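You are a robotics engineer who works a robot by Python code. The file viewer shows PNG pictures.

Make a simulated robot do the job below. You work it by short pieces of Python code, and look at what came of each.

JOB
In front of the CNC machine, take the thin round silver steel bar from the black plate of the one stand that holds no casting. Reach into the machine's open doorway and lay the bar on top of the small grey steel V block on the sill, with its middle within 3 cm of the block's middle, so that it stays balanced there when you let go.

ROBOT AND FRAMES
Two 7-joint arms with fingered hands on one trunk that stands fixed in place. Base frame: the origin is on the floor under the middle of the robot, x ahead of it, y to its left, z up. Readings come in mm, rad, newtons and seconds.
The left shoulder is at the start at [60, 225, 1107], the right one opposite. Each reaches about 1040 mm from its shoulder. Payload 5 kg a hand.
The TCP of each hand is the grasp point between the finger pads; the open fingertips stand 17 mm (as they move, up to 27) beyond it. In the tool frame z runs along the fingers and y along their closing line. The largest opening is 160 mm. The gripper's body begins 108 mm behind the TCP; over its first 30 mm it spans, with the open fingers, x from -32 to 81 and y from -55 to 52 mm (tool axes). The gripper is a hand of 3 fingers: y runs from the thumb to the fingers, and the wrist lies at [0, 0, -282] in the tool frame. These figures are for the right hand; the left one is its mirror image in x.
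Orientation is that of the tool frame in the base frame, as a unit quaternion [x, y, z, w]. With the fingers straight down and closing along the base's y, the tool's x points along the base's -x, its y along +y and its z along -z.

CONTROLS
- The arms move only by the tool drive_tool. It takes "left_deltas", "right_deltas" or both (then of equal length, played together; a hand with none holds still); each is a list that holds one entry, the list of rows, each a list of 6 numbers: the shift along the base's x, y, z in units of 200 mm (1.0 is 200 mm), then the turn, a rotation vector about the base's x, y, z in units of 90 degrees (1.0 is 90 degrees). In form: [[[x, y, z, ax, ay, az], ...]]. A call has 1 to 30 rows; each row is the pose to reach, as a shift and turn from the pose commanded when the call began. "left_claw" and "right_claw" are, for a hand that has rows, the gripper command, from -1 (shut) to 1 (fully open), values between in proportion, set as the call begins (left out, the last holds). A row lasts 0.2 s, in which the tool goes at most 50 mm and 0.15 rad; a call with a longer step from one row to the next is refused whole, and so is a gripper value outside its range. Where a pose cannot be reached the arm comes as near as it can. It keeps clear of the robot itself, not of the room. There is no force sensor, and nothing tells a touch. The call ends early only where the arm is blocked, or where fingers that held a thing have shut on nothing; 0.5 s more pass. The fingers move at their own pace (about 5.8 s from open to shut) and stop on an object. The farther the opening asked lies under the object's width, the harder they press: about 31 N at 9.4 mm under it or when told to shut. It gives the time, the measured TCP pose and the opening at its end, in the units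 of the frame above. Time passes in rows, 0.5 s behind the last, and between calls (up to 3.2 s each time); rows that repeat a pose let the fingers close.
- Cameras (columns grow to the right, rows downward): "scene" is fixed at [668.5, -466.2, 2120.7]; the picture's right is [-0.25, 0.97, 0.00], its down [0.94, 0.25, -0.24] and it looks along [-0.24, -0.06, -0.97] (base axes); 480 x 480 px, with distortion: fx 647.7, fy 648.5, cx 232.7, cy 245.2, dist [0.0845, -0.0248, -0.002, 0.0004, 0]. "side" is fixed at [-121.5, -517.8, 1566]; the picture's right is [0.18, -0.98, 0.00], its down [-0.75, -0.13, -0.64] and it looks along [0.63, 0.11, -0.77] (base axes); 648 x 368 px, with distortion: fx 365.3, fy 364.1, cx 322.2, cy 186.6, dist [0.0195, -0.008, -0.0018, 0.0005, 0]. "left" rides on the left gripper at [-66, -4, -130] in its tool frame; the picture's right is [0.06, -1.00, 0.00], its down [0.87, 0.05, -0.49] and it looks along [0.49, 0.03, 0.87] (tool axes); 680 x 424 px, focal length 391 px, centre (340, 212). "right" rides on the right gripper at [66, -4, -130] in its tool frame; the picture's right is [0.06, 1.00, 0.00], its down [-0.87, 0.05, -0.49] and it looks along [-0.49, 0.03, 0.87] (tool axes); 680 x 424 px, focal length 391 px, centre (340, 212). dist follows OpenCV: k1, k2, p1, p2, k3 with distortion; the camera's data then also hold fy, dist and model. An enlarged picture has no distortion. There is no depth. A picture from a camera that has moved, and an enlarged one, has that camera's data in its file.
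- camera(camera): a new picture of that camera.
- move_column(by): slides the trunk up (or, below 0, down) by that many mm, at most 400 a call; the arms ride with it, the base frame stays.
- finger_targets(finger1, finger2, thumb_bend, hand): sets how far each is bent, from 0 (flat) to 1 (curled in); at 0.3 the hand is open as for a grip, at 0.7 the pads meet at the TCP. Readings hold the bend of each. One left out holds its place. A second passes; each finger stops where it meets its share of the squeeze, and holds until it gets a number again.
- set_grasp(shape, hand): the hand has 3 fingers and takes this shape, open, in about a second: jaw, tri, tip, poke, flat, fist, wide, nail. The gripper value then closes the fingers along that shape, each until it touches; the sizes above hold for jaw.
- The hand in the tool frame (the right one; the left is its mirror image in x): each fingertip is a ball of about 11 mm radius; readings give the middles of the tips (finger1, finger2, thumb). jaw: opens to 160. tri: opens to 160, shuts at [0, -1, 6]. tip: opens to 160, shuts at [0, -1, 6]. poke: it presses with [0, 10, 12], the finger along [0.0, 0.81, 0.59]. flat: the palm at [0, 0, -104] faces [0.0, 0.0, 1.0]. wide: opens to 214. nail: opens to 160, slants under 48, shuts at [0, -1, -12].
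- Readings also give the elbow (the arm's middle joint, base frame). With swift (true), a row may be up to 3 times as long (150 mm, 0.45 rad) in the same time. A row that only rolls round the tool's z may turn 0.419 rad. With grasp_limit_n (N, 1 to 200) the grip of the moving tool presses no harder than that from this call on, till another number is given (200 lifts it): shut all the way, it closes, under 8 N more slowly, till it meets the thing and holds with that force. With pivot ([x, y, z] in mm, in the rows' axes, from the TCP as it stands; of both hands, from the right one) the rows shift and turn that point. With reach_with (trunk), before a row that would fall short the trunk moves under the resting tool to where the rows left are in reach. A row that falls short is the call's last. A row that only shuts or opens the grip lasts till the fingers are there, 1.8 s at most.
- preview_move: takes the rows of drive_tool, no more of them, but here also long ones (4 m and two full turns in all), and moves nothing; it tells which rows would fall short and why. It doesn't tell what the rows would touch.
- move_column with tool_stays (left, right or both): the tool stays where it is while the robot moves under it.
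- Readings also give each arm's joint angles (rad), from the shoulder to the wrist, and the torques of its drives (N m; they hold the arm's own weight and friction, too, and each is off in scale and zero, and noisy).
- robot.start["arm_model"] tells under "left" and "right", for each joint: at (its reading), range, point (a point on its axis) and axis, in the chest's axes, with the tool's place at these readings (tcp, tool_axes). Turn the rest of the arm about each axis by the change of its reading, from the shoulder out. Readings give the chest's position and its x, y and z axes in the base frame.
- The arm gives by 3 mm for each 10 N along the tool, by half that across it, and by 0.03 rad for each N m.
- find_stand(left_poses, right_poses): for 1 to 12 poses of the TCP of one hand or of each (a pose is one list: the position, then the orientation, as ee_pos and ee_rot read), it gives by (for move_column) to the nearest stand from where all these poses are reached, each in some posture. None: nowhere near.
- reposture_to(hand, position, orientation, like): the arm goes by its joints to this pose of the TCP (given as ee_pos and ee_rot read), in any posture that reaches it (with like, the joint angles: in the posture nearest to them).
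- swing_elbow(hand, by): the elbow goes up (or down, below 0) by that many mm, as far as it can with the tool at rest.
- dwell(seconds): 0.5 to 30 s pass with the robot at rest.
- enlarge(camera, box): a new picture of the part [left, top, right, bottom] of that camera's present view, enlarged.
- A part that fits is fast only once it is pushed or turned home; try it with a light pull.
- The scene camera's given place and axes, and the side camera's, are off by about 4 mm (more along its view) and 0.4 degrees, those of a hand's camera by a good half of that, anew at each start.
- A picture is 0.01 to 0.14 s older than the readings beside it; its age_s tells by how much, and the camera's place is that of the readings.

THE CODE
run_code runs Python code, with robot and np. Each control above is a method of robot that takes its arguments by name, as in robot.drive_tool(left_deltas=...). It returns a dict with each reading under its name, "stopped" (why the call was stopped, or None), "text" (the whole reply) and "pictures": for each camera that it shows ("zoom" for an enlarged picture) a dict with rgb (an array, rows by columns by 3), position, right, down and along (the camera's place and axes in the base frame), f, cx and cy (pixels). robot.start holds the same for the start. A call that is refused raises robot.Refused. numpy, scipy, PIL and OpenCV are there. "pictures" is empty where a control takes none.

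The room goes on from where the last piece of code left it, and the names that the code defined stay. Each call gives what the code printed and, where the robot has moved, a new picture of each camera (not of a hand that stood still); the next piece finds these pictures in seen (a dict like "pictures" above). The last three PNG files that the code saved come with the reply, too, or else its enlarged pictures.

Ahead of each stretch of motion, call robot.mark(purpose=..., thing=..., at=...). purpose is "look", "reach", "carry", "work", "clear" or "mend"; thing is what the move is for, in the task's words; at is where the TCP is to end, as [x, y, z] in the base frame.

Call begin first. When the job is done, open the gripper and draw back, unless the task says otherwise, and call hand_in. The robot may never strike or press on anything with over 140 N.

Request:
begin()

```text
The code runs in /workdir/runs/start0.
time_s: 0.0
left_ee_pos: [524.1, -95.0, 1093.5]
left_ee_rot: [0.0, 1.0, 0.0, 0.001]
left_opening: 160.0
left_shape: jaw
left_bend: [0.3, 0.3, 0.3]
left_fingertips: [[-15.0, 91.1, 5.9], [15.4, 90.8, 6.0], [-0.3, -92.1, 5.2]]
left_joint angles: [-0.745, 0.681, -0.068, 1.422, -0.677, 1.513, 1.913]
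left_joint torques: [-8.6, -20.14, 2.8, -9.79, -0.23, 0.12, -0.27]
left_elbow: [272.2, 145.4, 1443.2]
right_ee_pos: [288.3, -446.3, 1067.3]
right_ee_rot: [0.0, 1.0, 0.0, 0.0]
right_opening: 159.8
right_shape: jaw
right_bend: [0.3, 0.3, 0.3]
right_fingertips: [[15.5, 89.8, 6.9], [-14.8, 90.3, 6.6], [0.0, -92.0, 5.3]]
right_joint angles: [0.77, -0.311, 0.201, 2.246, -0.602, 1.204, -2.353]
right_joint torques: [-1.39, -9.1, 2.34, -8.88, 0.03, 0.02, -0.05]
right_elbow: [4.3, -296.1, 1495.8]
trunk travel left (down, up): [-495.0, 95.0]
chest position: [-1.1, -0.5, 1106.7]
chest axes: [[1.0, 0.0002, 0.0], [-0.0002, 1.0, 0.0001], [0.0, -0.0001, 1.0]]
at 0 s; pictures: scene, right, left, side
```

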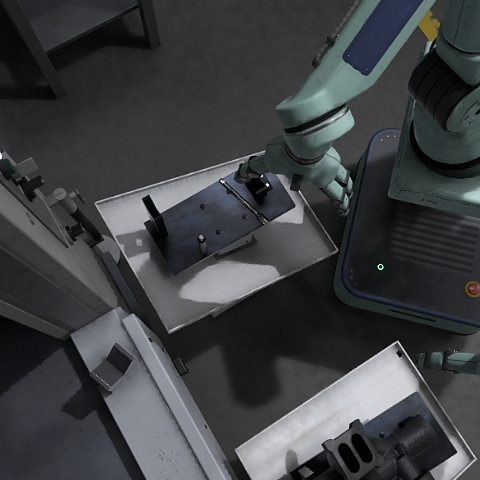

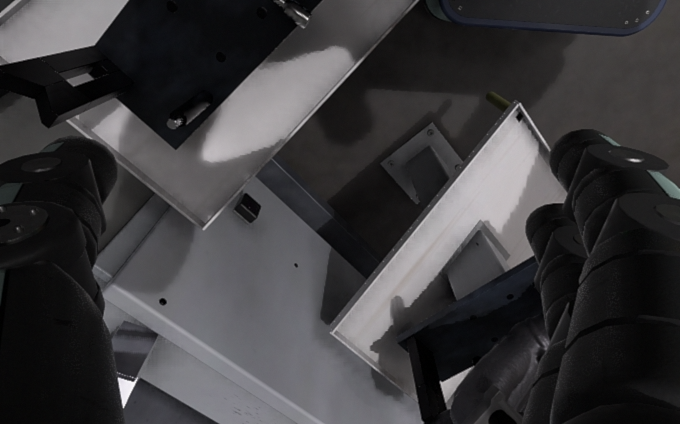

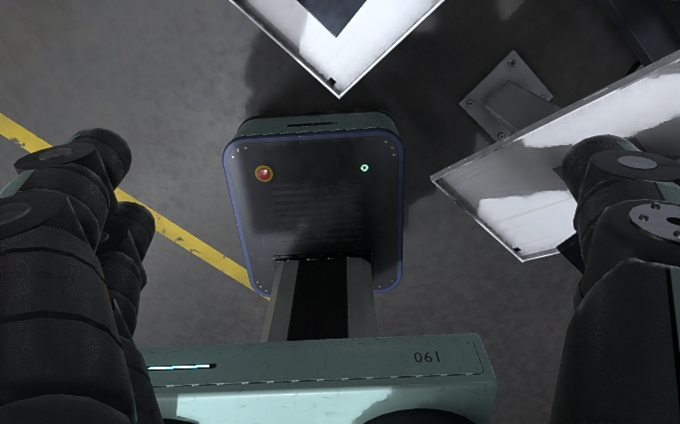

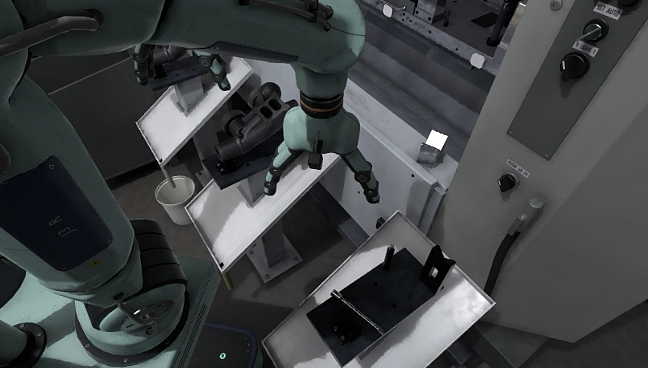

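```python
print(robot.start.keys())
for k,v in robot.start['pictures'].items():
    print(k,{a:(b if a!='rgb' else b.shape) for a,b in v.items()})
print(robot.start['arm_model'])
z1=robot.enlarge(camera='scene',box=[200,155,300,255])
z2=robot.enlarge(camera='side',box=[305,265,405,365])
print(z1['text'])
print({a:(b if a!='rgb' else b.shape) for a,b in z1['pictures']['zoom'].items()})
```

```text
dict_keys(['stopped', 'text', 'time_s', 'left_ee_pos', 'left_ee_rot', 'left_opening', 'left_shape', 'left_bend', 'left_fingertips', 'left_joint angles', 'left_joint torques', 'left_elbow', 'right_ee_pos', 'right_ee_rot', 'right_opening', 'right_shape', 'right_bend', 'right_fingertips', 'right_joint angles', 'right_joint torques', 'right_elbow', 'trunk travel left (down, up)', 'chest position', 'chest axes', 'pictures', 'arm_model'])
scene {'position': array([ 668.5, -466.2, 2120.7]), 'right': array([-0.2528,  0.9675,  0.    ]), 'down': array([ 0.9385,  0.2452, -0.2431]), 'along': array([-0.2352, -0.0614, -0.97  ]), 'f': 647.7, 'cx': 232.7, 'cy': 245.2, 'fy': 648.5, 'dist': array([ 0.0845, -0.0248, -0.002 ,  0.0004,  0.    ]), 'model': 'radial', 'age_s': 0.097, 'rgb': (480, 480, 3)}
right {'position': array([ 222.4, -451.6, 1197.8]), 'right': array([-6.400e-02,  9.979e-01,  2.000e-04]), 'down': array([0.8691, 0.0556, 0.4917]), 'along': array([ 0.4907,  0.0316, -0.8707]), 'f': 390.7, 'cx': 340.0, 'cy': 212.0, 'age_s': 0.085, 'rgb': (424, 680, 3)}
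left {'position': array([ 591.4,  -99. , 1224.4]), 'right': array([-6.120e-02, -9.981e-01,  7.000e-04]), 'down': array([-0.8687,  0.0536,  0.4923]), 'along': array([-0.4915,  0.0295, -0.8704]), 'f': 390.7, 'cx': 340.0, 'cy': 212.0, 'age_s': 0.098, 'rgb': (424, 680, 3)}
side {'position': array([-121.5, -517.8, 1566. ]), 'right': array([ 0.1758, -0.9844,  0.    ]), 'down': array([-0.7536, -0.1346, -0.6434]), 'along': array([ 0.6334,  0.1131, -0.7655]), 'f': 365.3, 'cx': 322.2, 'cy': 186.6, 'fy': 364.1, 'dist': array([ 0.0195, -0.008 , -0.0018,  0.0005,  0.    ]), 'model': 'radial', 'age_s': 0.089, 'rgb': (368, 648, 3)}
{'left': {'at': [-0.74508, 0.68138, -0.06737, 1.42209, -0.67754, 1.5139, 1.91375], 'range': [[-2.25147, 2.25147], [-1.46608, 2.05949], [-2.56563, 2.56563], [0.03491, 2.56563], [-2.86234, 2.86234], [-2.86234, 2.86234], [-3.00197, 3.00197]], 'point': [[60.0, 166.4, -160.4], [59.9, 224.9, 0.1], [115.7, 208.7, 105.6], [269.8, 145.0, 335.3], [360.7, 67.3, 338.4], [523.3, -94.9, 268.1], [523.3, -95.0, 198.1]], 'axis': [[0.0, 0.343, 0.9393], [0.678, 0.6905, -0.2521], [-0.463, 0.1348, -0.8761], [0.6381, 0.7367, -0.2239], [-0.677, 0.6753, 0.2926], [0.291, 0.8157, 0.5], [-0.0001, 0.0002, 1.0]], 'slides': [False, False, False, False, False, False, False], 'tcp': [523.3, -95.0, -13.6], 'tool_axes': [[-1.0, -0.0002, -0.0001], [-0.0002, 1.0, -0.0002], [0.0001, -0.0002, -1.0]]}, 'right': {'at': [0.76917, -0.31154, 0.20124, 2.24554, -0.60249, 1.20393, -2.35235], 'range': [[-2.25147, 2.25147], [-1.46608, 2.05949], [-2.56563, 2.56563], [0.03491, 2.56563], [-2.86234, 2.86234], [-2.86234, 2.86234], [-3.00197, 3.00197]], 'point': [[60.0, -166.2, -160.3], [59.9, -224.7, 0.1], [33.4, -239.9, 116.7], [3.0, -297.8, 392.9], [102.9, -357.7, 366.2], [287.8, -447.1, 241.5], [287.8, -447.1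, 171.5]], 'axis': [[0.0, 0.3428, -0.9394], [0.6955, 0.675, 0.2464], [-0.2203, -0.1261, 0.9673], [0.5447, 0.8067, 0.2292], [0.7695, -0.3721, -0.5191], [0.6099, 0.6148, -0.5001], [0.0, 0.0, -1.0]], 'slides': [False, False, False, False, False, False, False], 'tcp': [287.8, -447.1, -40.3], 'tool_axes': [[-1.0, -0.0001, 0.0], [-0.0001, 1.0, 0.0], [0.0, 0.0, -1.0]]}}
4.80 times; it has an f, cx and cy of its own
{'position': array([ 668.5, -466.2, 2120.7]), 'right': array([-0.2528,  0.9675,  0.    ]), 'down': array([ 0.9385,  0.2452, -0.2431]), 'along': array([-0.2352, -0.0614, -0.97  ]), 'f': 3110.6, 'cx': 156.9, 'cy': 432.0, 'age_s': 0.097, 'rgb': (480, 480, 3)}
at 0 s; pictures: 002_zoom.png, 003_zoom.png
```

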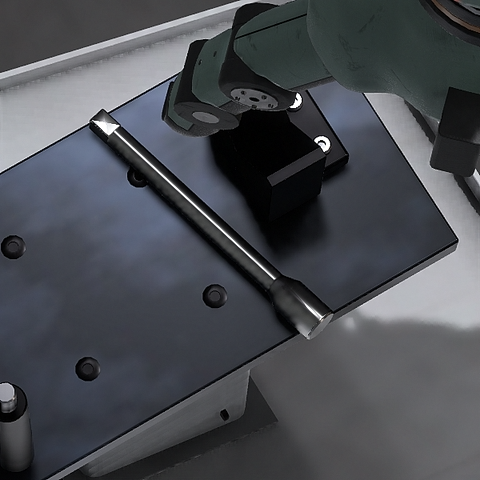

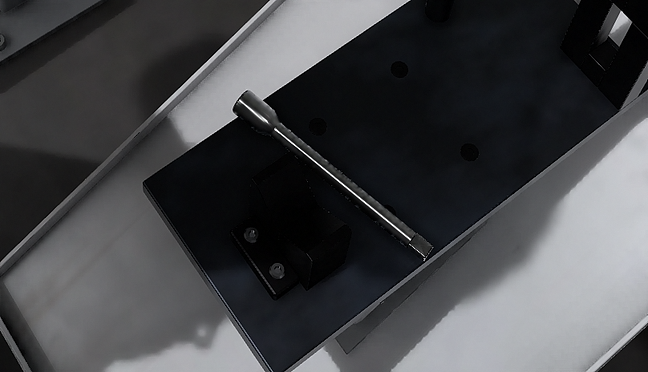

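```python
z3=robot.enlarge(camera='scene',box=[72,328,152,408])
z4=robot.enlarge(camera='side',box=[380,115,488,176])
z5=robot.enlarge(camera='right',box=[70,300,230,410])
```

```text
at 0 s; pictures: 004_zoom.png, 005_zoom.png, 006_zoom.png
```

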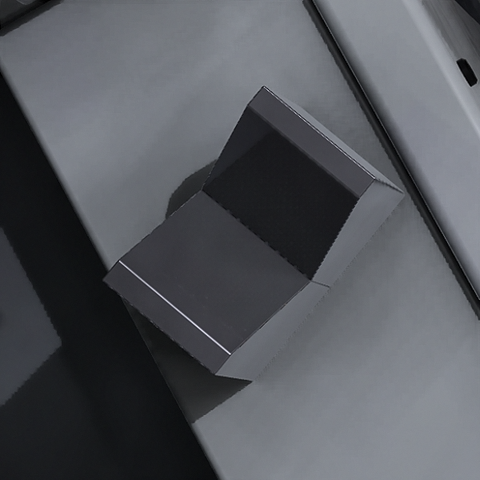

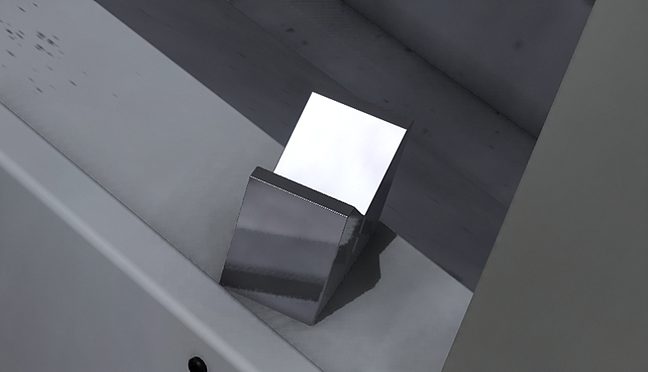

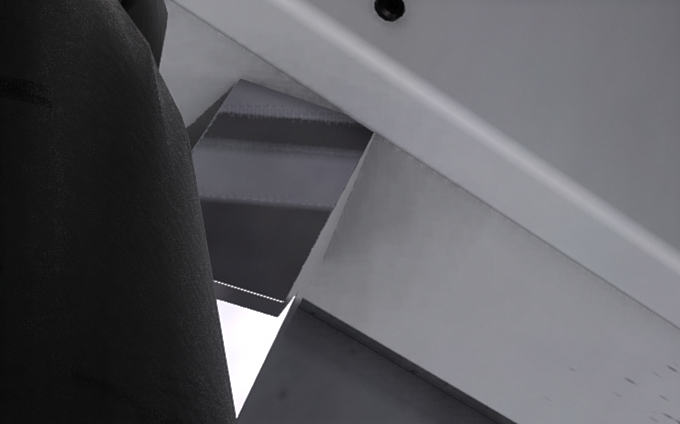

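```python
import cv2
from PIL import Image
from scipy.spatial.transform import Rotation as R
np.set_printoptions(precision=1,suppress=True)
def Z(z): return z['pictures']['zoom']
def ray(c,u,v):
    if 'dist' in c:
        K=np.array([[c['f'],0,c['cx']],[0,c['fy'],c['cy']],[0,0,1]])
        x,y=cv2.undistortPoints(np.array([[[u,v]]],float),K,np.array(c['dist']))[0,0]
    else:
        x=(u-c['cx'])/c['f'];y=(v-c['cy'])/c.get('fy',c['f'])
    d=np.array(c['along'])+x*np.array(c['right'])+y*np.array(c['down'])
    return np.array(c['position']),d/np.linalg.norm(d)
def tri(*obs):
    A=np.zeros((3,3));b=np.zeros(3);rs=[]
    for c,u,v in obs:
        o,d=ray(c,u,v);M=np.eye(3)-np.outer(d,d);A+=M;b+=M@o;rs.append((o,M))
    p=np.linalg.solve(A,b)
    return p,np.array([np.linalg.norm(M@(p-o)) for o,M in rs])
def onz(c,u,v,z):
    o,d=ray(c,u,v);return o+d*(z-o[2])/d[2]
def proj(c,p):
    q=np.array(p,float)-c['position'];x=q@c['right']/(q@c['along']);y=q@c['down']/(q@c['along'])
    if 'dist' in c:
        k1,k2,p1,p2,k3=c['dist'];r=x*x+y*y;s=1+k1*r+k2*r*r+k3*r**3
        x,y=x*s+2*p1*x*y+p2*(r+2*x*x),y*s+p1*(r+2*y*y)+2*p2*x*y
    return np.array([c['f']*x+c['cx'],c.get('fy',c['f'])*y+c['cy']])
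A,B,C,D,E=map(Z,(z1,z2,z3,z4,z5))
print('plate holes')
for a,b in [((215,296),(318,127)),((88,369),(399,70)),((13,247),(469,152)),((457,240),(144,183))]:
    print(tri((A,*a),(B,*b)))
print('bar')
for a,b in [((320,325),(240,101)),((97,118),(428,254)),((274,281),(277,128))]:
    print(tri((A,*a),(B,*b)))
print('block')
for a,b in [((263,87),(348,216)),((375,178),(251,177)),((119,261),(406,129)),((230,354),(313,93)),((404,192),(220,284)),((248,106),(354,207)),((358,197),(257,167))]:
    print(tri((C,*a),(D,*b)))
def show(c,name,g=0.5,s=2):
    im=(255*(c['rgb']/255.)**g).astype(np.uint8)
    im=cv2.resize(im,None,fx=s,fy=s,interpolation=cv2.INTER_CUBIC);Image.fromarray(im).save(name)
show(A,'a.png',0.45);show(B,'b.png',0.45);show(robot.start['pictures']['side'],'c.png',0.7)
```

```text
plate holes
(array([ 252.2, -537.6,  700.6]), array([8.6, 8.6]))
(array([ 302.3, -586.9,  699.4]), array([8.6, 8.6]))
(array([ 253.2, -637. ,  698.9]), array([8.7, 8.7]))
(array([ 195.3, -432.4,  701.6]), array([9., 9.]))
bar
(array([ 256.3, -485. ,  711.6]), array([9.2, 9.2]))
(array([ 181.5, -614.6,  703.6]), array([8.6, 8.6]))
(array([ 241.5, -511.5,  713.2]), array([8.9, 8.9]))
block
(array([ 608.4, -700.8,  895.7]), array([6.7, 6.7]))
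(array([ 626.3, -659.3,  895.3]), array([6.5, 6.5]))
(array([ 670.6, -728.1,  895.2]), array([6.7, 6.7]))
(array([ 688.6, -687.1,  894.6]), array([6.5, 6.5]))
(array([ 625.8, -659.4,  827.8]), array([7., 7.]))
(array([ 615.2, -703.7,  895.1]), array([6.7, 6.7]))
(array([ 633.2, -662.2,  895.4]), array([6.9, 6.9]))
at 0 s; pictures: a.png, b.png, c.png
```

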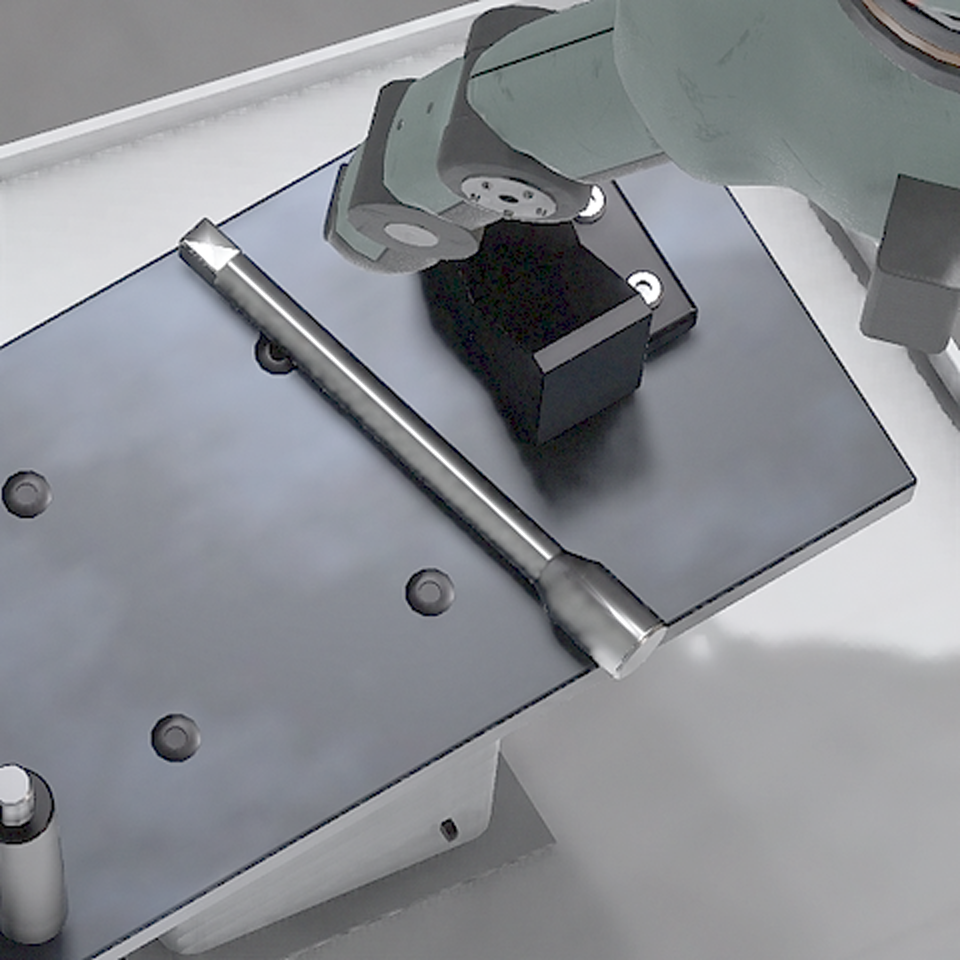

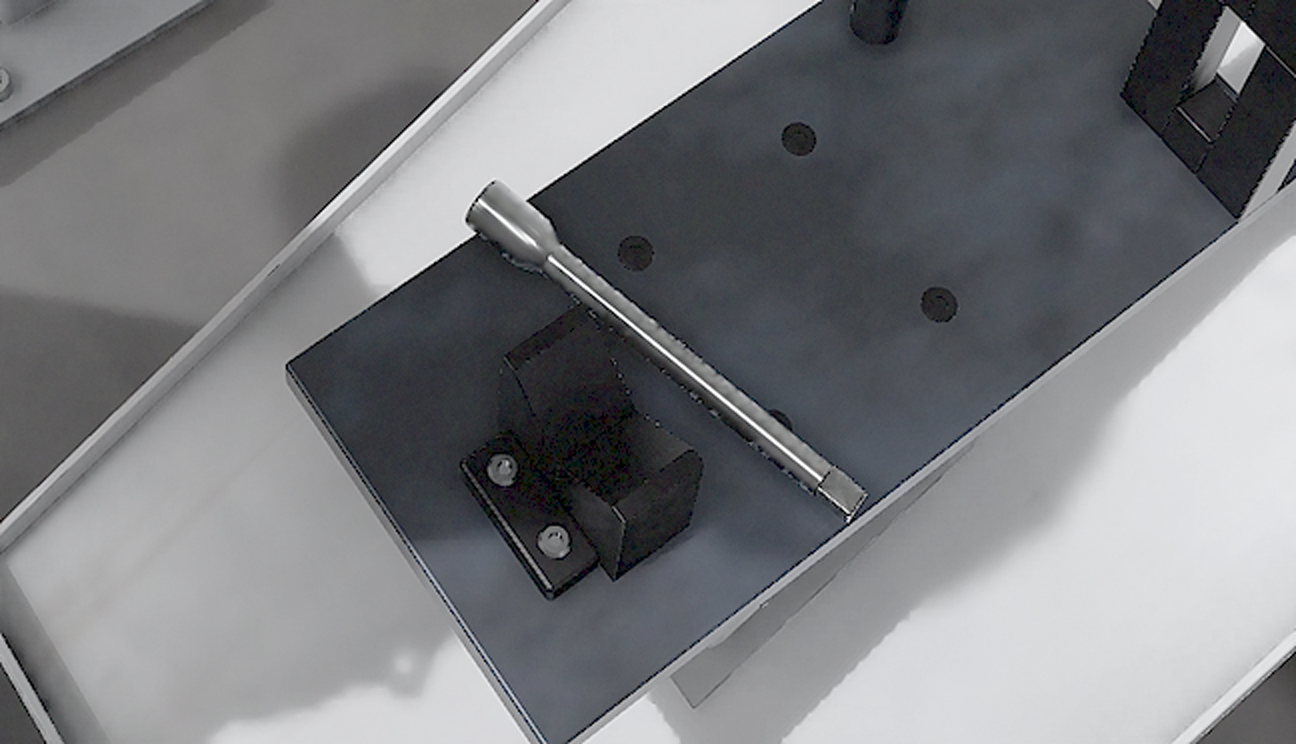

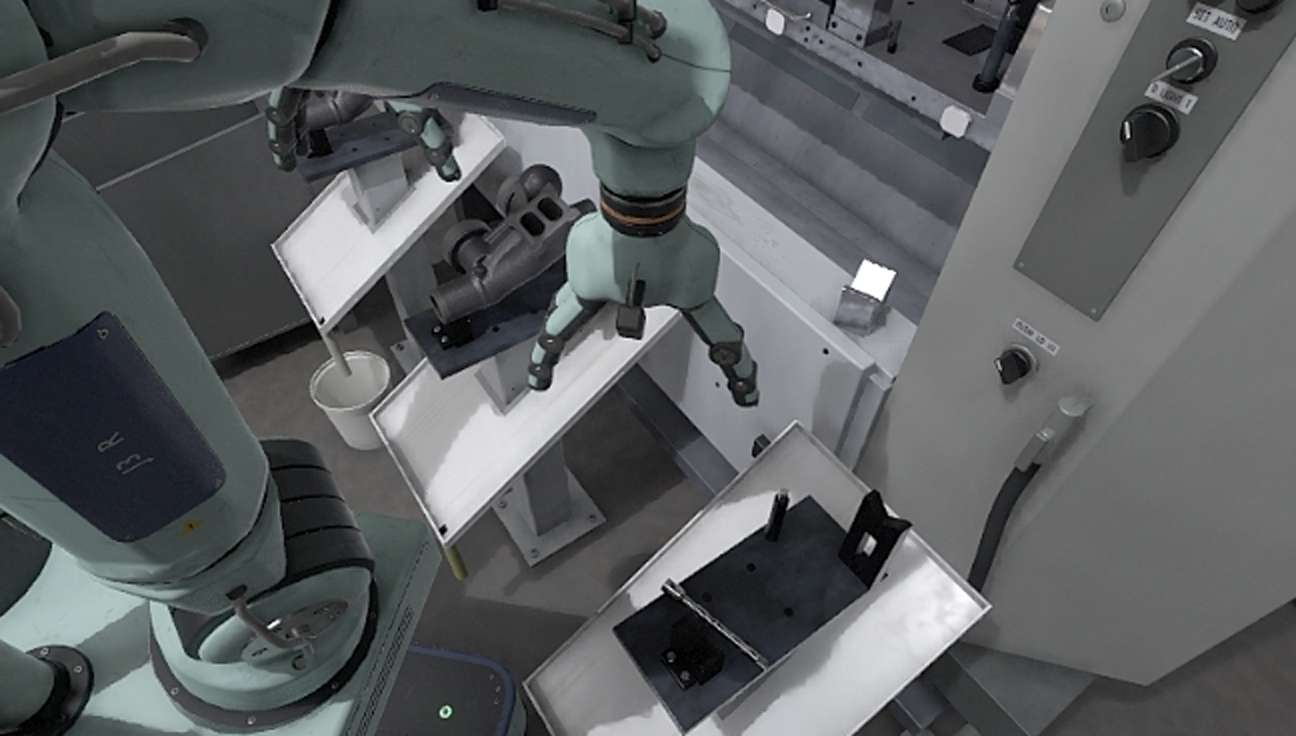

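```python
z6=robot.enlarge(camera='right',box=[150,0,330,112]);F=Z(z6)
z7=robot.enlarge(camera='right',box=[130,190,330,315]);G=Z(z7)
z8=robot.enlarge(camera='right',box=[470,70,583,140]);H=Z(z8)
show(F,'a.png',0.45);show(G,'b.png',0.7);show(H,'c.png',0.7)
```

```text
at 0 s; pictures: a.png, b.png, c.png
```

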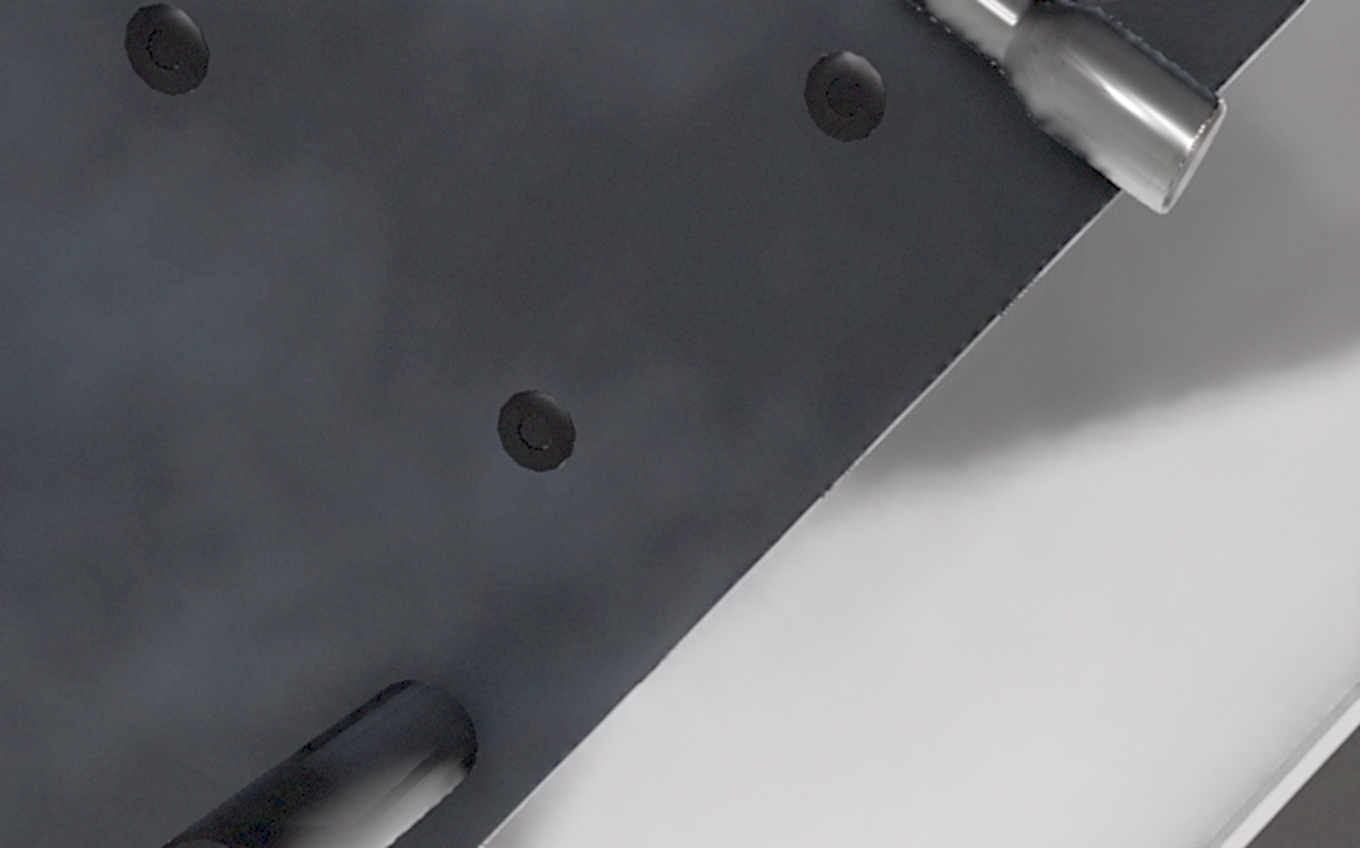

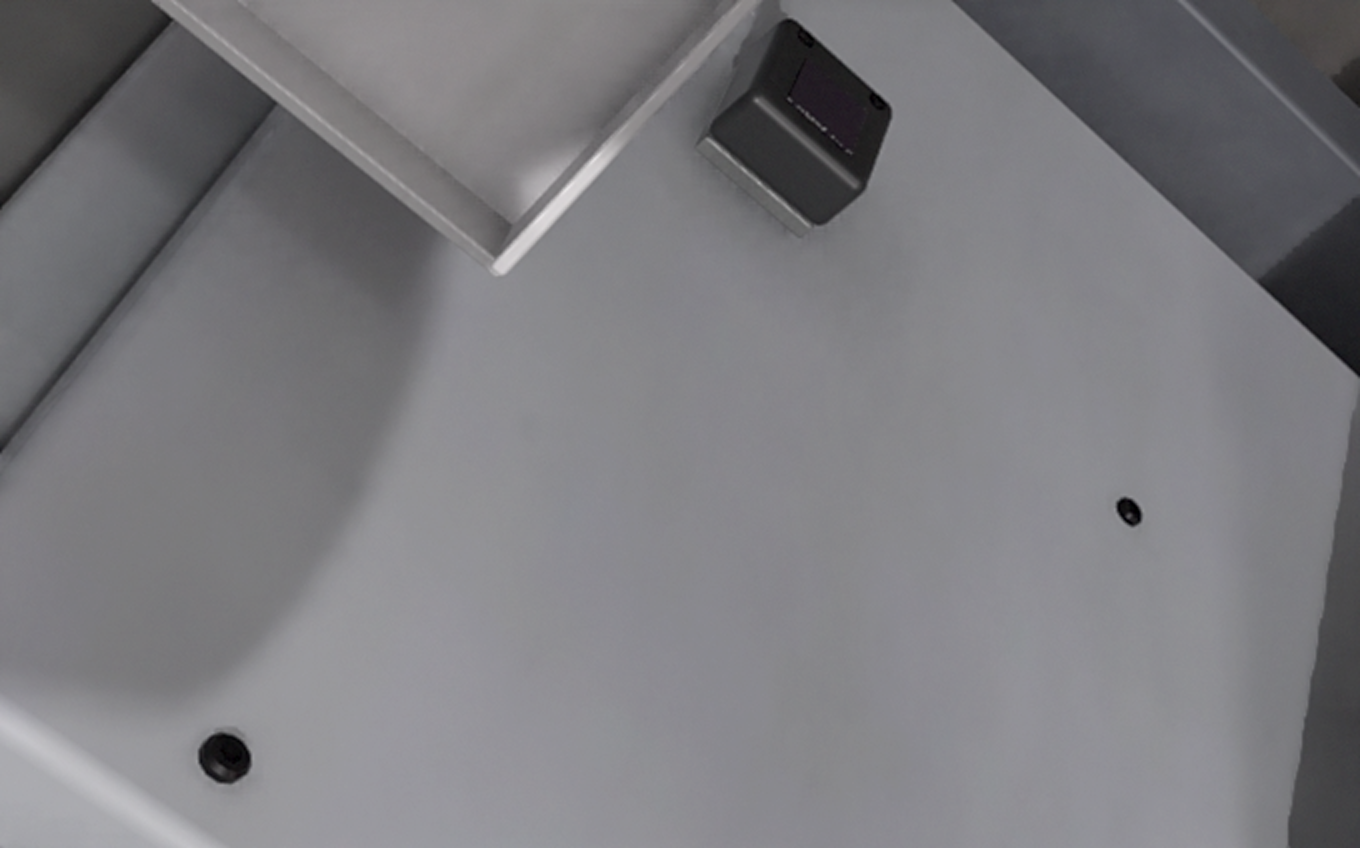

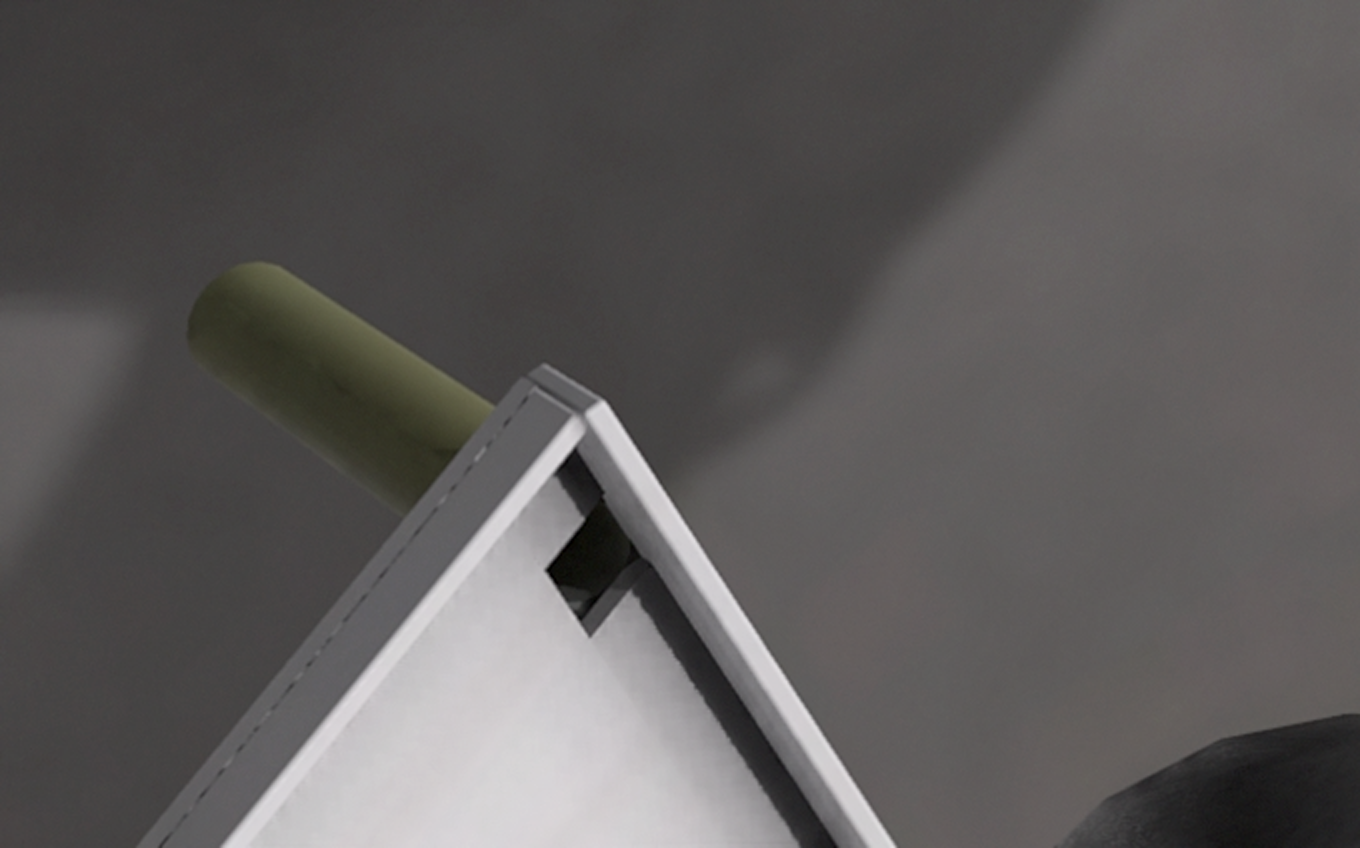

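```python
I=Z(robot.enlarge(camera='side',box=[345,165,453,226]))
J=Z(robot.enlarge(camera='side',box=[170,195,320,280]))
K=Z(robot.enlarge(camera='side',box=[180,307,288,368]))
show(I,'a.png',0.7);show(J,'b.png',0.7);show(K,'c.png',0.7)
```

```text
at 0 s; pictures: a.png, b.png, c.png
```

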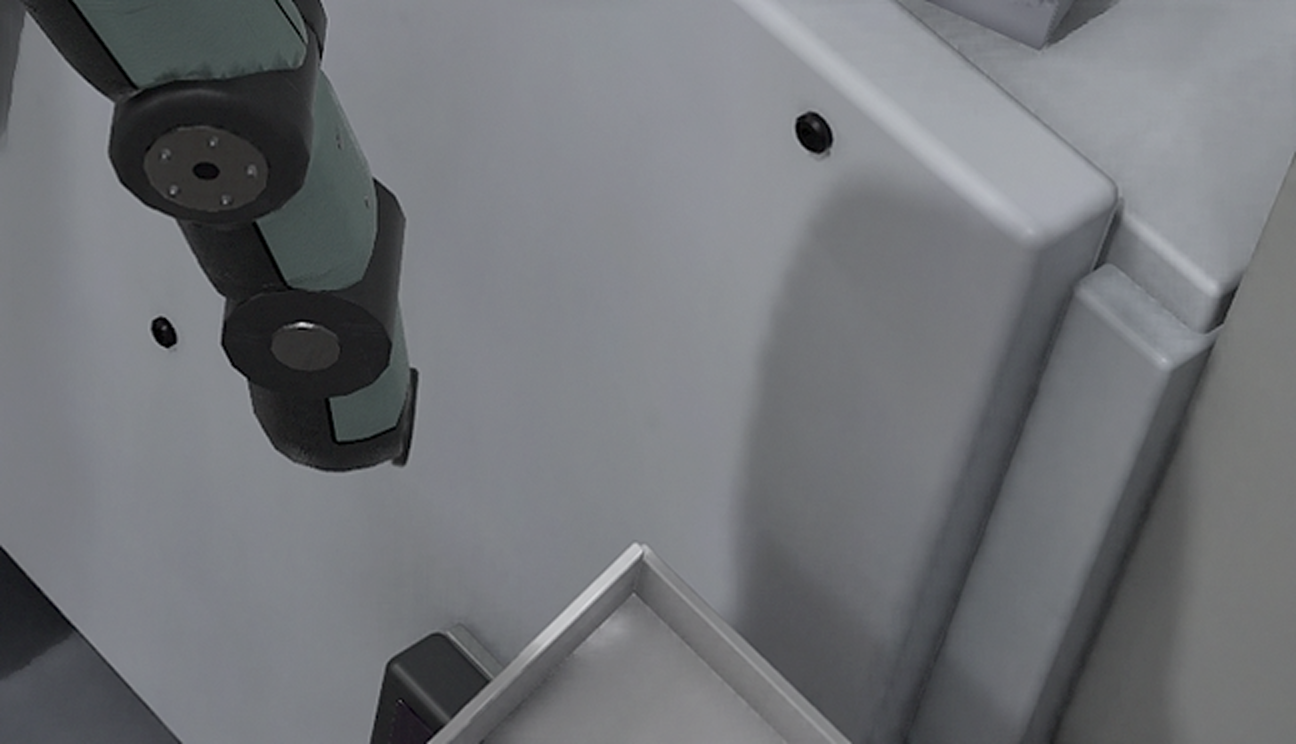

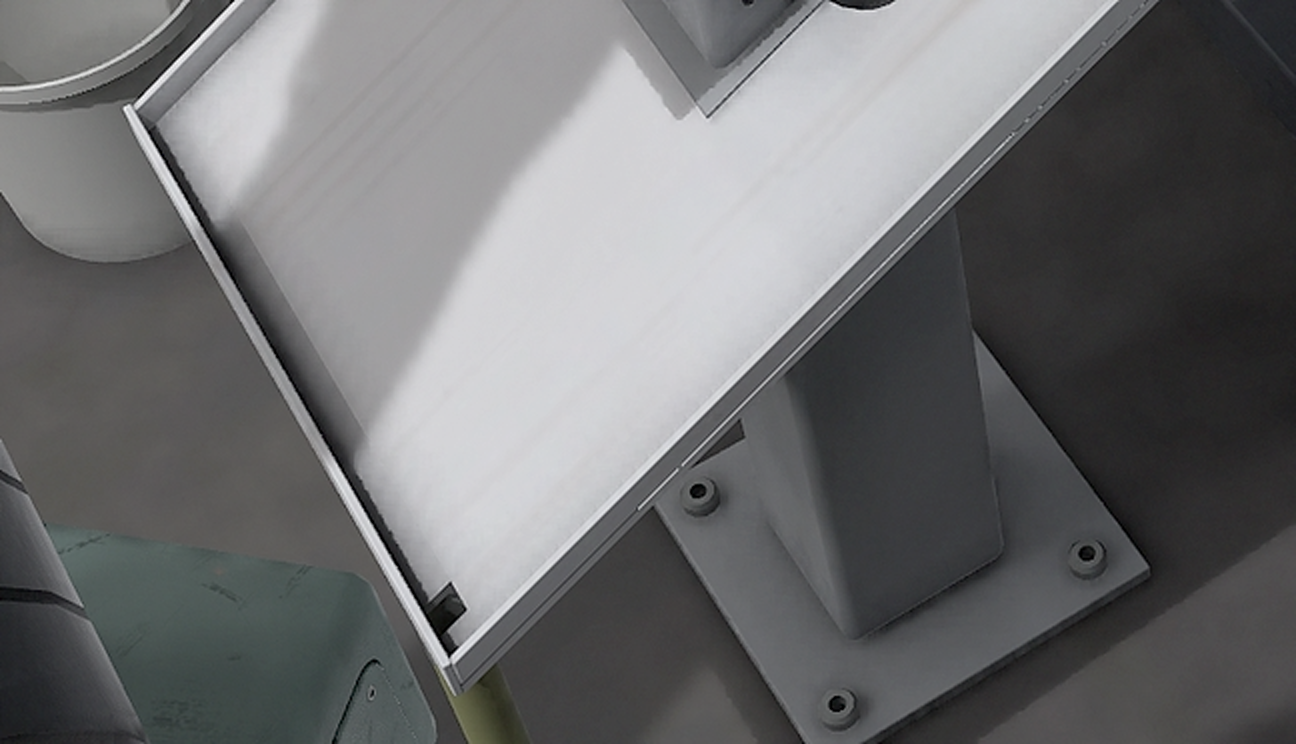

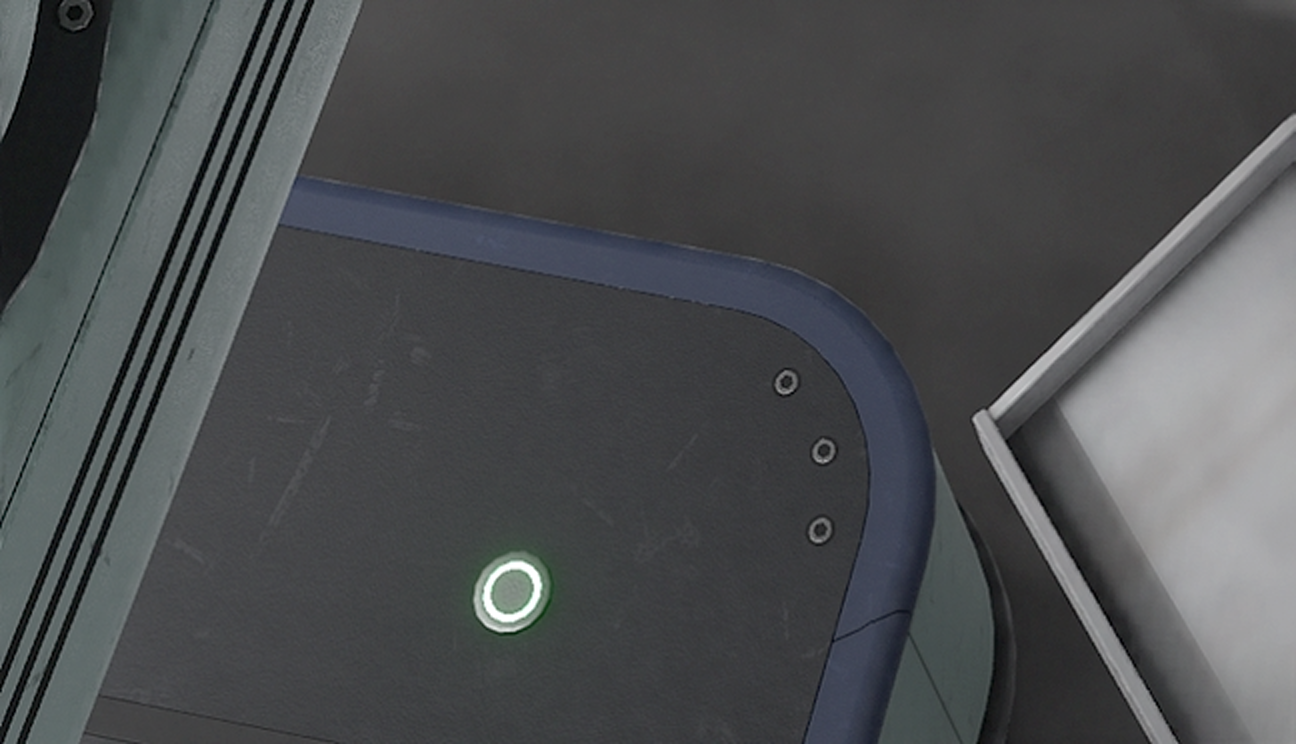

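```python
L=Z(robot.enlarge(camera='scene',box=[325,240,455,370]))
M=Z(robot.enlarge(camera='scene',box=[130,300,210,380]))
N=Z(robot.enlarge(camera='left',box=[270,65,470,190]))
show(L,'a.png',0.7);show(M,'b.png',0.7);show(N,'c.png',0.7)
```

```text
at 0 s; pictures: a.png, b.png, c.png
```

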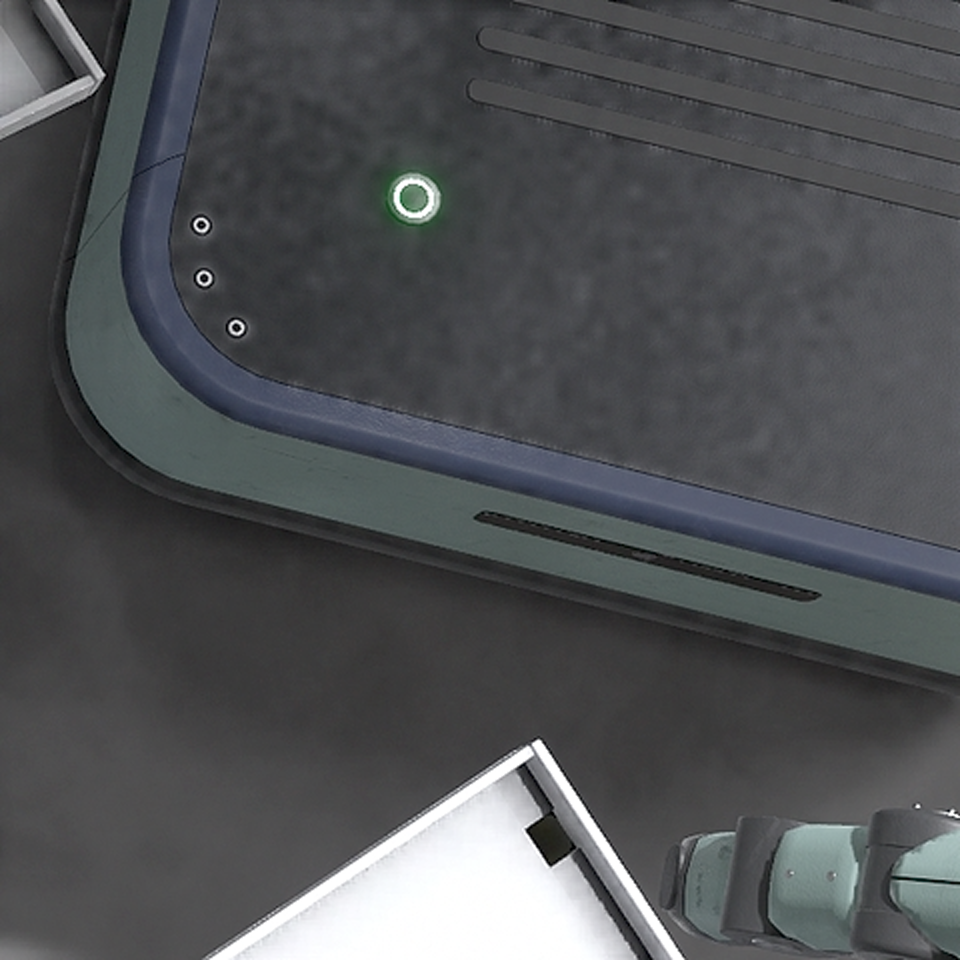

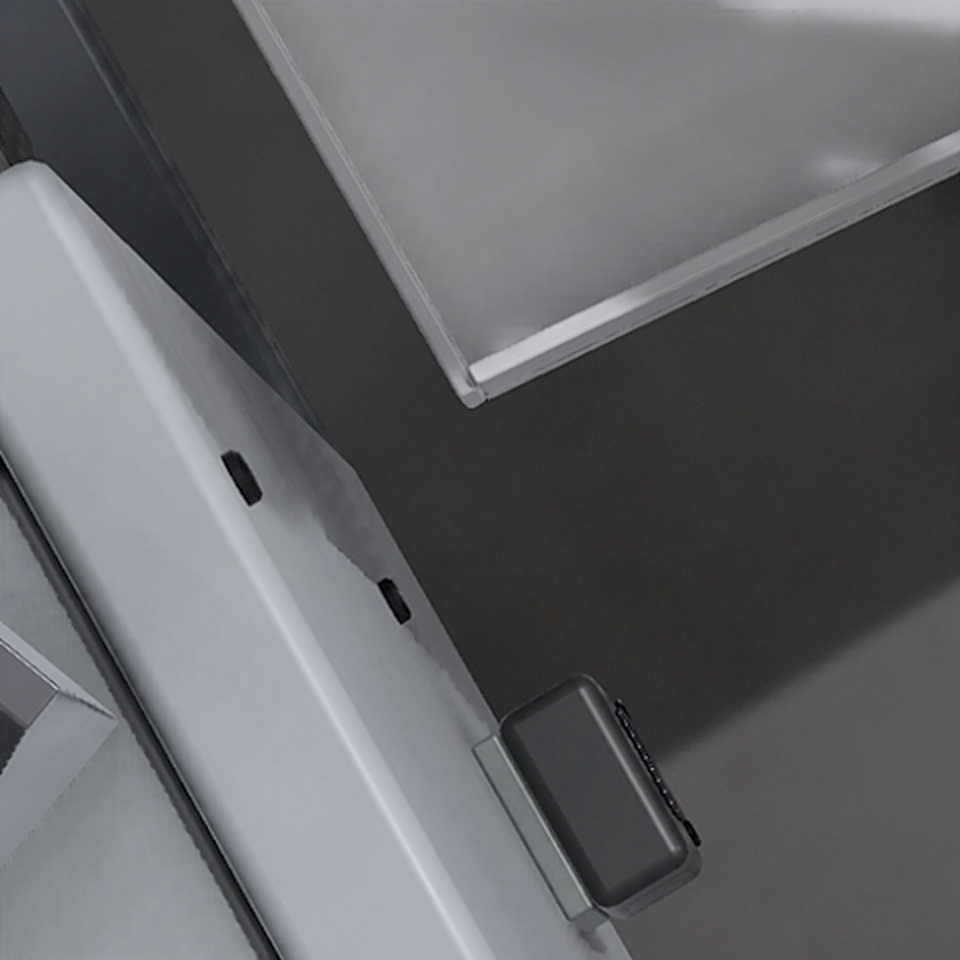

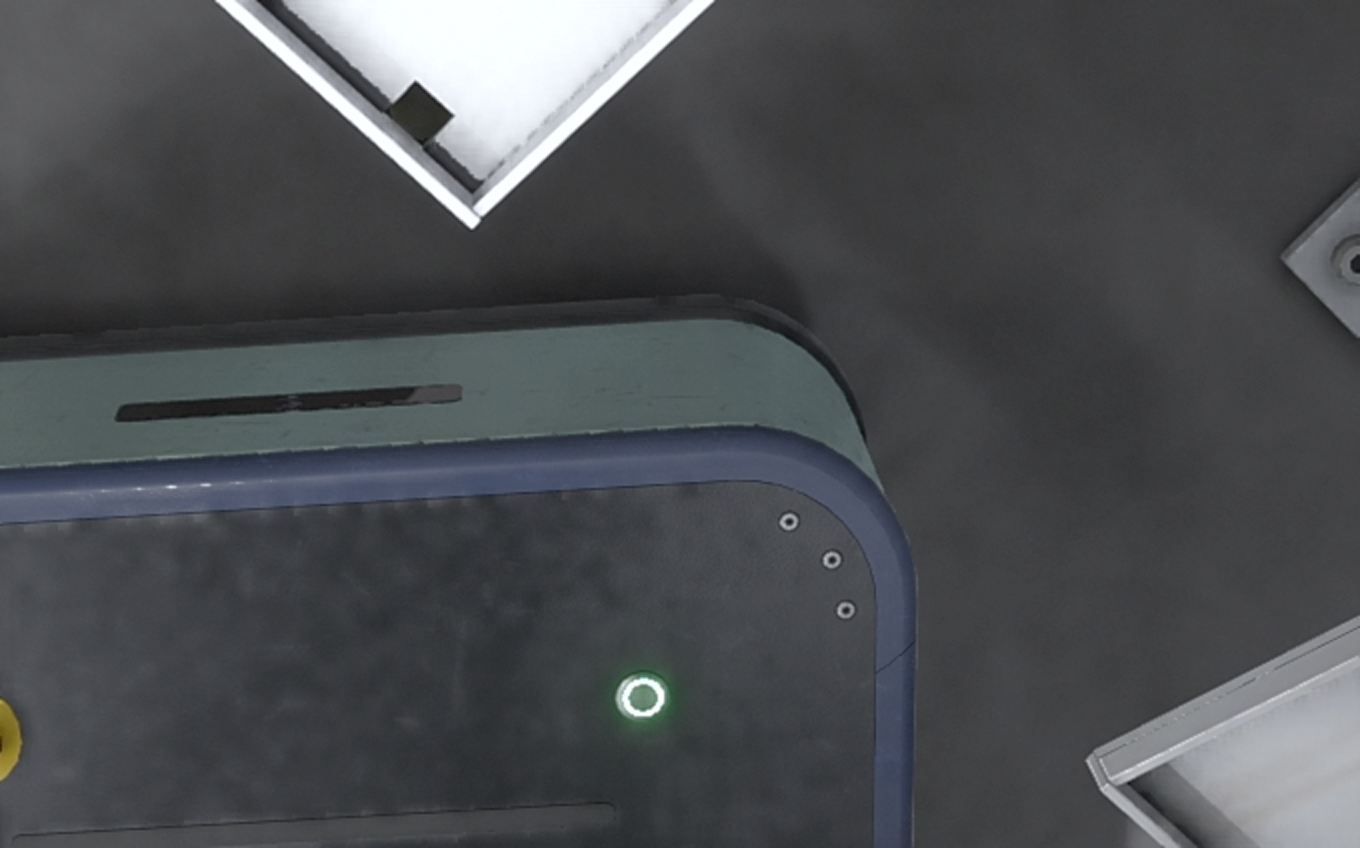

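```python
from scipy.optimize import least_squares
for c in (A,C,L,M): c['cam']='scene'
for c in (B,D,I,J,K): c['cam']='side'
for c in (E,F,G,H): c['cam']='right'
N['cam']='left'
def h(c,u,v): return (c,u/2,v/2)
pts={
'h1':[h(A,430,592),h(B,636,253),h(F,845,96)],
'h2':[h(A,176,738),h(B,798,139),h(F,536,431)],
'h3':[h(A,27,494),h(B,939,304),h(F,167,49)],
'pc':[h(A,915,480),h(B,287,366)],
'b1':[(C,263,87),(D,348,216)],
'b2':[(C,375,178),(D,251,177),(E,285,302)],
'b3':[(C,119,261),(D,406,129)],
'b4':[(C,230,354),(D,313,93)],
'b6':[(C,248,106),(D,354,207)],
'b7':[(C,358,197),(D,257,167),(E,278,317)],
's1':[h(G,225,757),h(I,814,132),h(M,242,477)],
's2':[h(G,1129,511),h(I,164,332)],
't1':[h(G,499,270),h(I,641,547),h(M,470,383)],
't2':[h(H,590,415),h(J,449,660),h(L,534,746),h(N,477,217)],
'd1':[h(H,590,637),h(J,452,582),h(L,552,866),h(N,416,81)],
'd2':[h(H,546,570),h(J,467,609),h(L,526,829),h(N,453,115)],
'led':[h(K,512,592),h(L,413,198),h(N,643,696)],
'w1':[h(K,786,382),h(L,236,327),h(N,789,521)],
'w2':[h(K,824,451),h(L,204,278),h(N,832,559)],
'w3':[h(K,820,530),h(L,201,225),h(N,846,610)],
't3':[h(K,984,411),h(L,97,79),h(N,1106,786)],
}
cams=['scene','side','right','left']
def cor(c,x):
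    # x: rot (rad) and shift (mm) in the camera's own axes
    Rm=np.array([c['right'],c['down'],c['along']]).T
    R2=Rm@R.from_rotvec(x[:3]).as_matrix()
    d=dict(c);d['position']=np.array(c['position'])+Rm@x[3:];d['right'],d['down'],d['along']=R2.T
    return d
def BA(pts,extra=None):
    names=list(pts)
    x0=np.concatenate([np.zeros(24)]+[tri(*pts[n])[0] for n in names])
    def res(x):
        r=[]
        for i,cn in enumerate(cams):
            s=1 if i<2 else 0.55
            r+=list(x[6*i:6*i+3]/(np.radians(0.3)*s))+list(x[6*i+3:6*i+6]/(np.array([3,3,5])*s))
        P={n:x[24+3*j:27+3*j] for j,n in enumerate(names)}
        for n in names:
            for c,u,v in pts[n]:
                i=cams.index(c['cam']);cc=cor(c,x[6*i:6*i+6])
                dist=np.linalg.norm(P[n]-cc['position'])
                r+=list((proj(cc,P[n])-[u,v])*dist/c['f']/0.5)
        if extra: r+=extra(P)
        return np.array(r)
    s=least_squares(res,x0,x_scale=np.concatenate([np.tile([.001]*3+[1]*3,4),np.ones(len(x0)-24)]))
    cov=np.linalg.inv(s.jac.T@s.jac)
    X={cn:s.x[6*i:6*i+6] for i,cn in enumerate(cams)}
    for cn in cams: print(cn,np.round(np.degrees(X[cn][:3]),2).tolist(),X[cn][3:])
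    for j,n in enumerate(names):
        print(n,*tri(*[(cor(c,X[c['cam']]),u,v) for c,u,v in pts[n]]),np.sqrt(np.diag(cov)[24+3*j:27+3*j]))
    print(s.cost)
    return X
X=BA(pts)
def cc(c): return cor(c,X[c['cam']])
def T(*obs): return tri(*[(cc(c),u,v) for c,u,v in obs])
print('bar',T(h(A,641,651),h(B,481,203),h(F,1195,155)),T(h(A,193,233),h(B,857,505)),T(h(A,549,568),h(B,553,259)))
print('bracket',T(h(A,533,355),h(B,592,316)),T(h(A,651,308),h(B,503,358)),T(h(A,543,374),h(B,578,306)),T(h(A,645,288),h(B,500,466)),T(h(A,695,308),h(B,461,463)))
```

```text
scene [0.03, 0.28, 0.45] [ 1.2  1.1 -3.4]
side [0.22, 0.32, -0.14] [ 3.   1.6 -2.2]
right [-0.16, -0.1, -0.0] [0.5 1.2 3. ]
left [-0.25, -0.06, -0.09] [0.2 1.4 1.5]
h1 [ 252.5 -537.2  706.4] [0.2 0.  0.1] [1.7 1.7 3.2]
h2 [ 302.2 -586.6  706.7] [0.1 0.2 0.3] [1.7 1.8 3.2]
h3 [ 252.6 -636.2  707. ] [0.2 0.1 0.1] [1.8 2.  3.2]
pc [ 196.3 -431.4  704. ] [0. 0.] [1.8 1.6 3.3]
b1 [ 606.2 -701.4  902.6] [0.1 0.1] [2.  2.  2.6]
b2 [ 624.6 -660.   901.8] [0.1 0.3 0.2] [2.  1.8 2.6]
b3 [ 668.  -728.8  902.6] [0.1 0.1] [2.1 2.1 2.7]
b4 [ 686.4 -688.1  901.7] [0.1 0.1] [2.1 2.  2.7]
b6 [ 613.  -704.3  902.1] [0. 0.] [2.  2.  2.7]
b7 [ 631.4 -663.1  902.1] [0.3 0.3 0.1] [2.  1.9 2.6]
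s1 [ 580.8 -652.9  823. ] [0.2 0.2 0.2] [1.9 1.9 2.8]
s2 [ 724.4 -510.8  548.5] [0. 0.] [6.8 2.  8.6]
t1 [ 546.3 -634.2  705.9] [0.2 0.2 0.1] [2.  2.  3.2]
t2 [398.8 -86.8 419.5] [0.4 0.2 0.  0.2] [2.  2.1 4.6]
d1 [437.3 -71.2 409.3] [0.3 0.6 0.6 0.1] [2.  2.1 4.7]
d2 [426.7 -81.7 408.8] [0.2 0.1 0.2 0.2] [2.  2.1 4.7]
led [ 172.8 -138.3  262. ] [0.1 0.1 0.1] [2.3 2.2 5.6]
w1 [ 240.9 -195.8  261.2] [0.1 0.1 0.1] [2.2 2.1 5.5]
w2 [ 224.6 -212.1  260.9] [0.  0.1 0.1] [2.3 2.1 5.5]
w3 [ 203.8 -217.6  261.3] [0.1 0.2 0.1] [2.3 2.1 5.5]
t3 [ 198.9 -286.   418.2] [0.1 0.3 0.4] [2.1 1.9 4.4]
12.579204811375234
bar (array([ 256.8, -484.8,  714.8]), array([0.2, 0.2, 0.3])) (array([ 181.4, -613.5,  713.4]), array([0.2, 0.2])) (array([ 242.3, -510.7,  714.4]), array([0., 0.]))
bracket (array([ 207.1, -525.2,  759.7]), array([0.3, 0.3])) (array([ 189.4, -501. ,  760.1]), array([0.2, 0.2])) (array([ 210.3, -521.3,  757.7]), array([0.4, 0.4])) (array([ 171.1, -504.3,  721.2]), array([0.4, 0.4])) (array([ 171.5, -492. ,  716.6]), array([0.1, 0.1]))
at 0 s; pictures: none, as the robot has not moved
```

```python
O=Z(robot.enlarge(camera='side',box=[310,300,400,351]));O['cam']='side'
P_=Z(robot.enlarge(camera='scene',box=[0,140,240,380]));P_['cam']='scene'
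Q=Z(robot.enlarge(camera='side',box=[330,0,648,260]));Q['cam']='side'
im=cv2.GaussianBlur(O['rgb'].astype(float),(0,0),0.8);im=np.clip(im/45.,0,1)**0.7*255
Image.fromarray(cv2.resize(im.astype(np.uint8),None,fx=2,fy=2,interpolation=cv2.INTER_CUBIC)).save('a.png')
show(P_,'b.png',0.6);show(Q,'c.png',0.7)
```

```text
at 0 s; pictures: a.png, b.png, c.png
```

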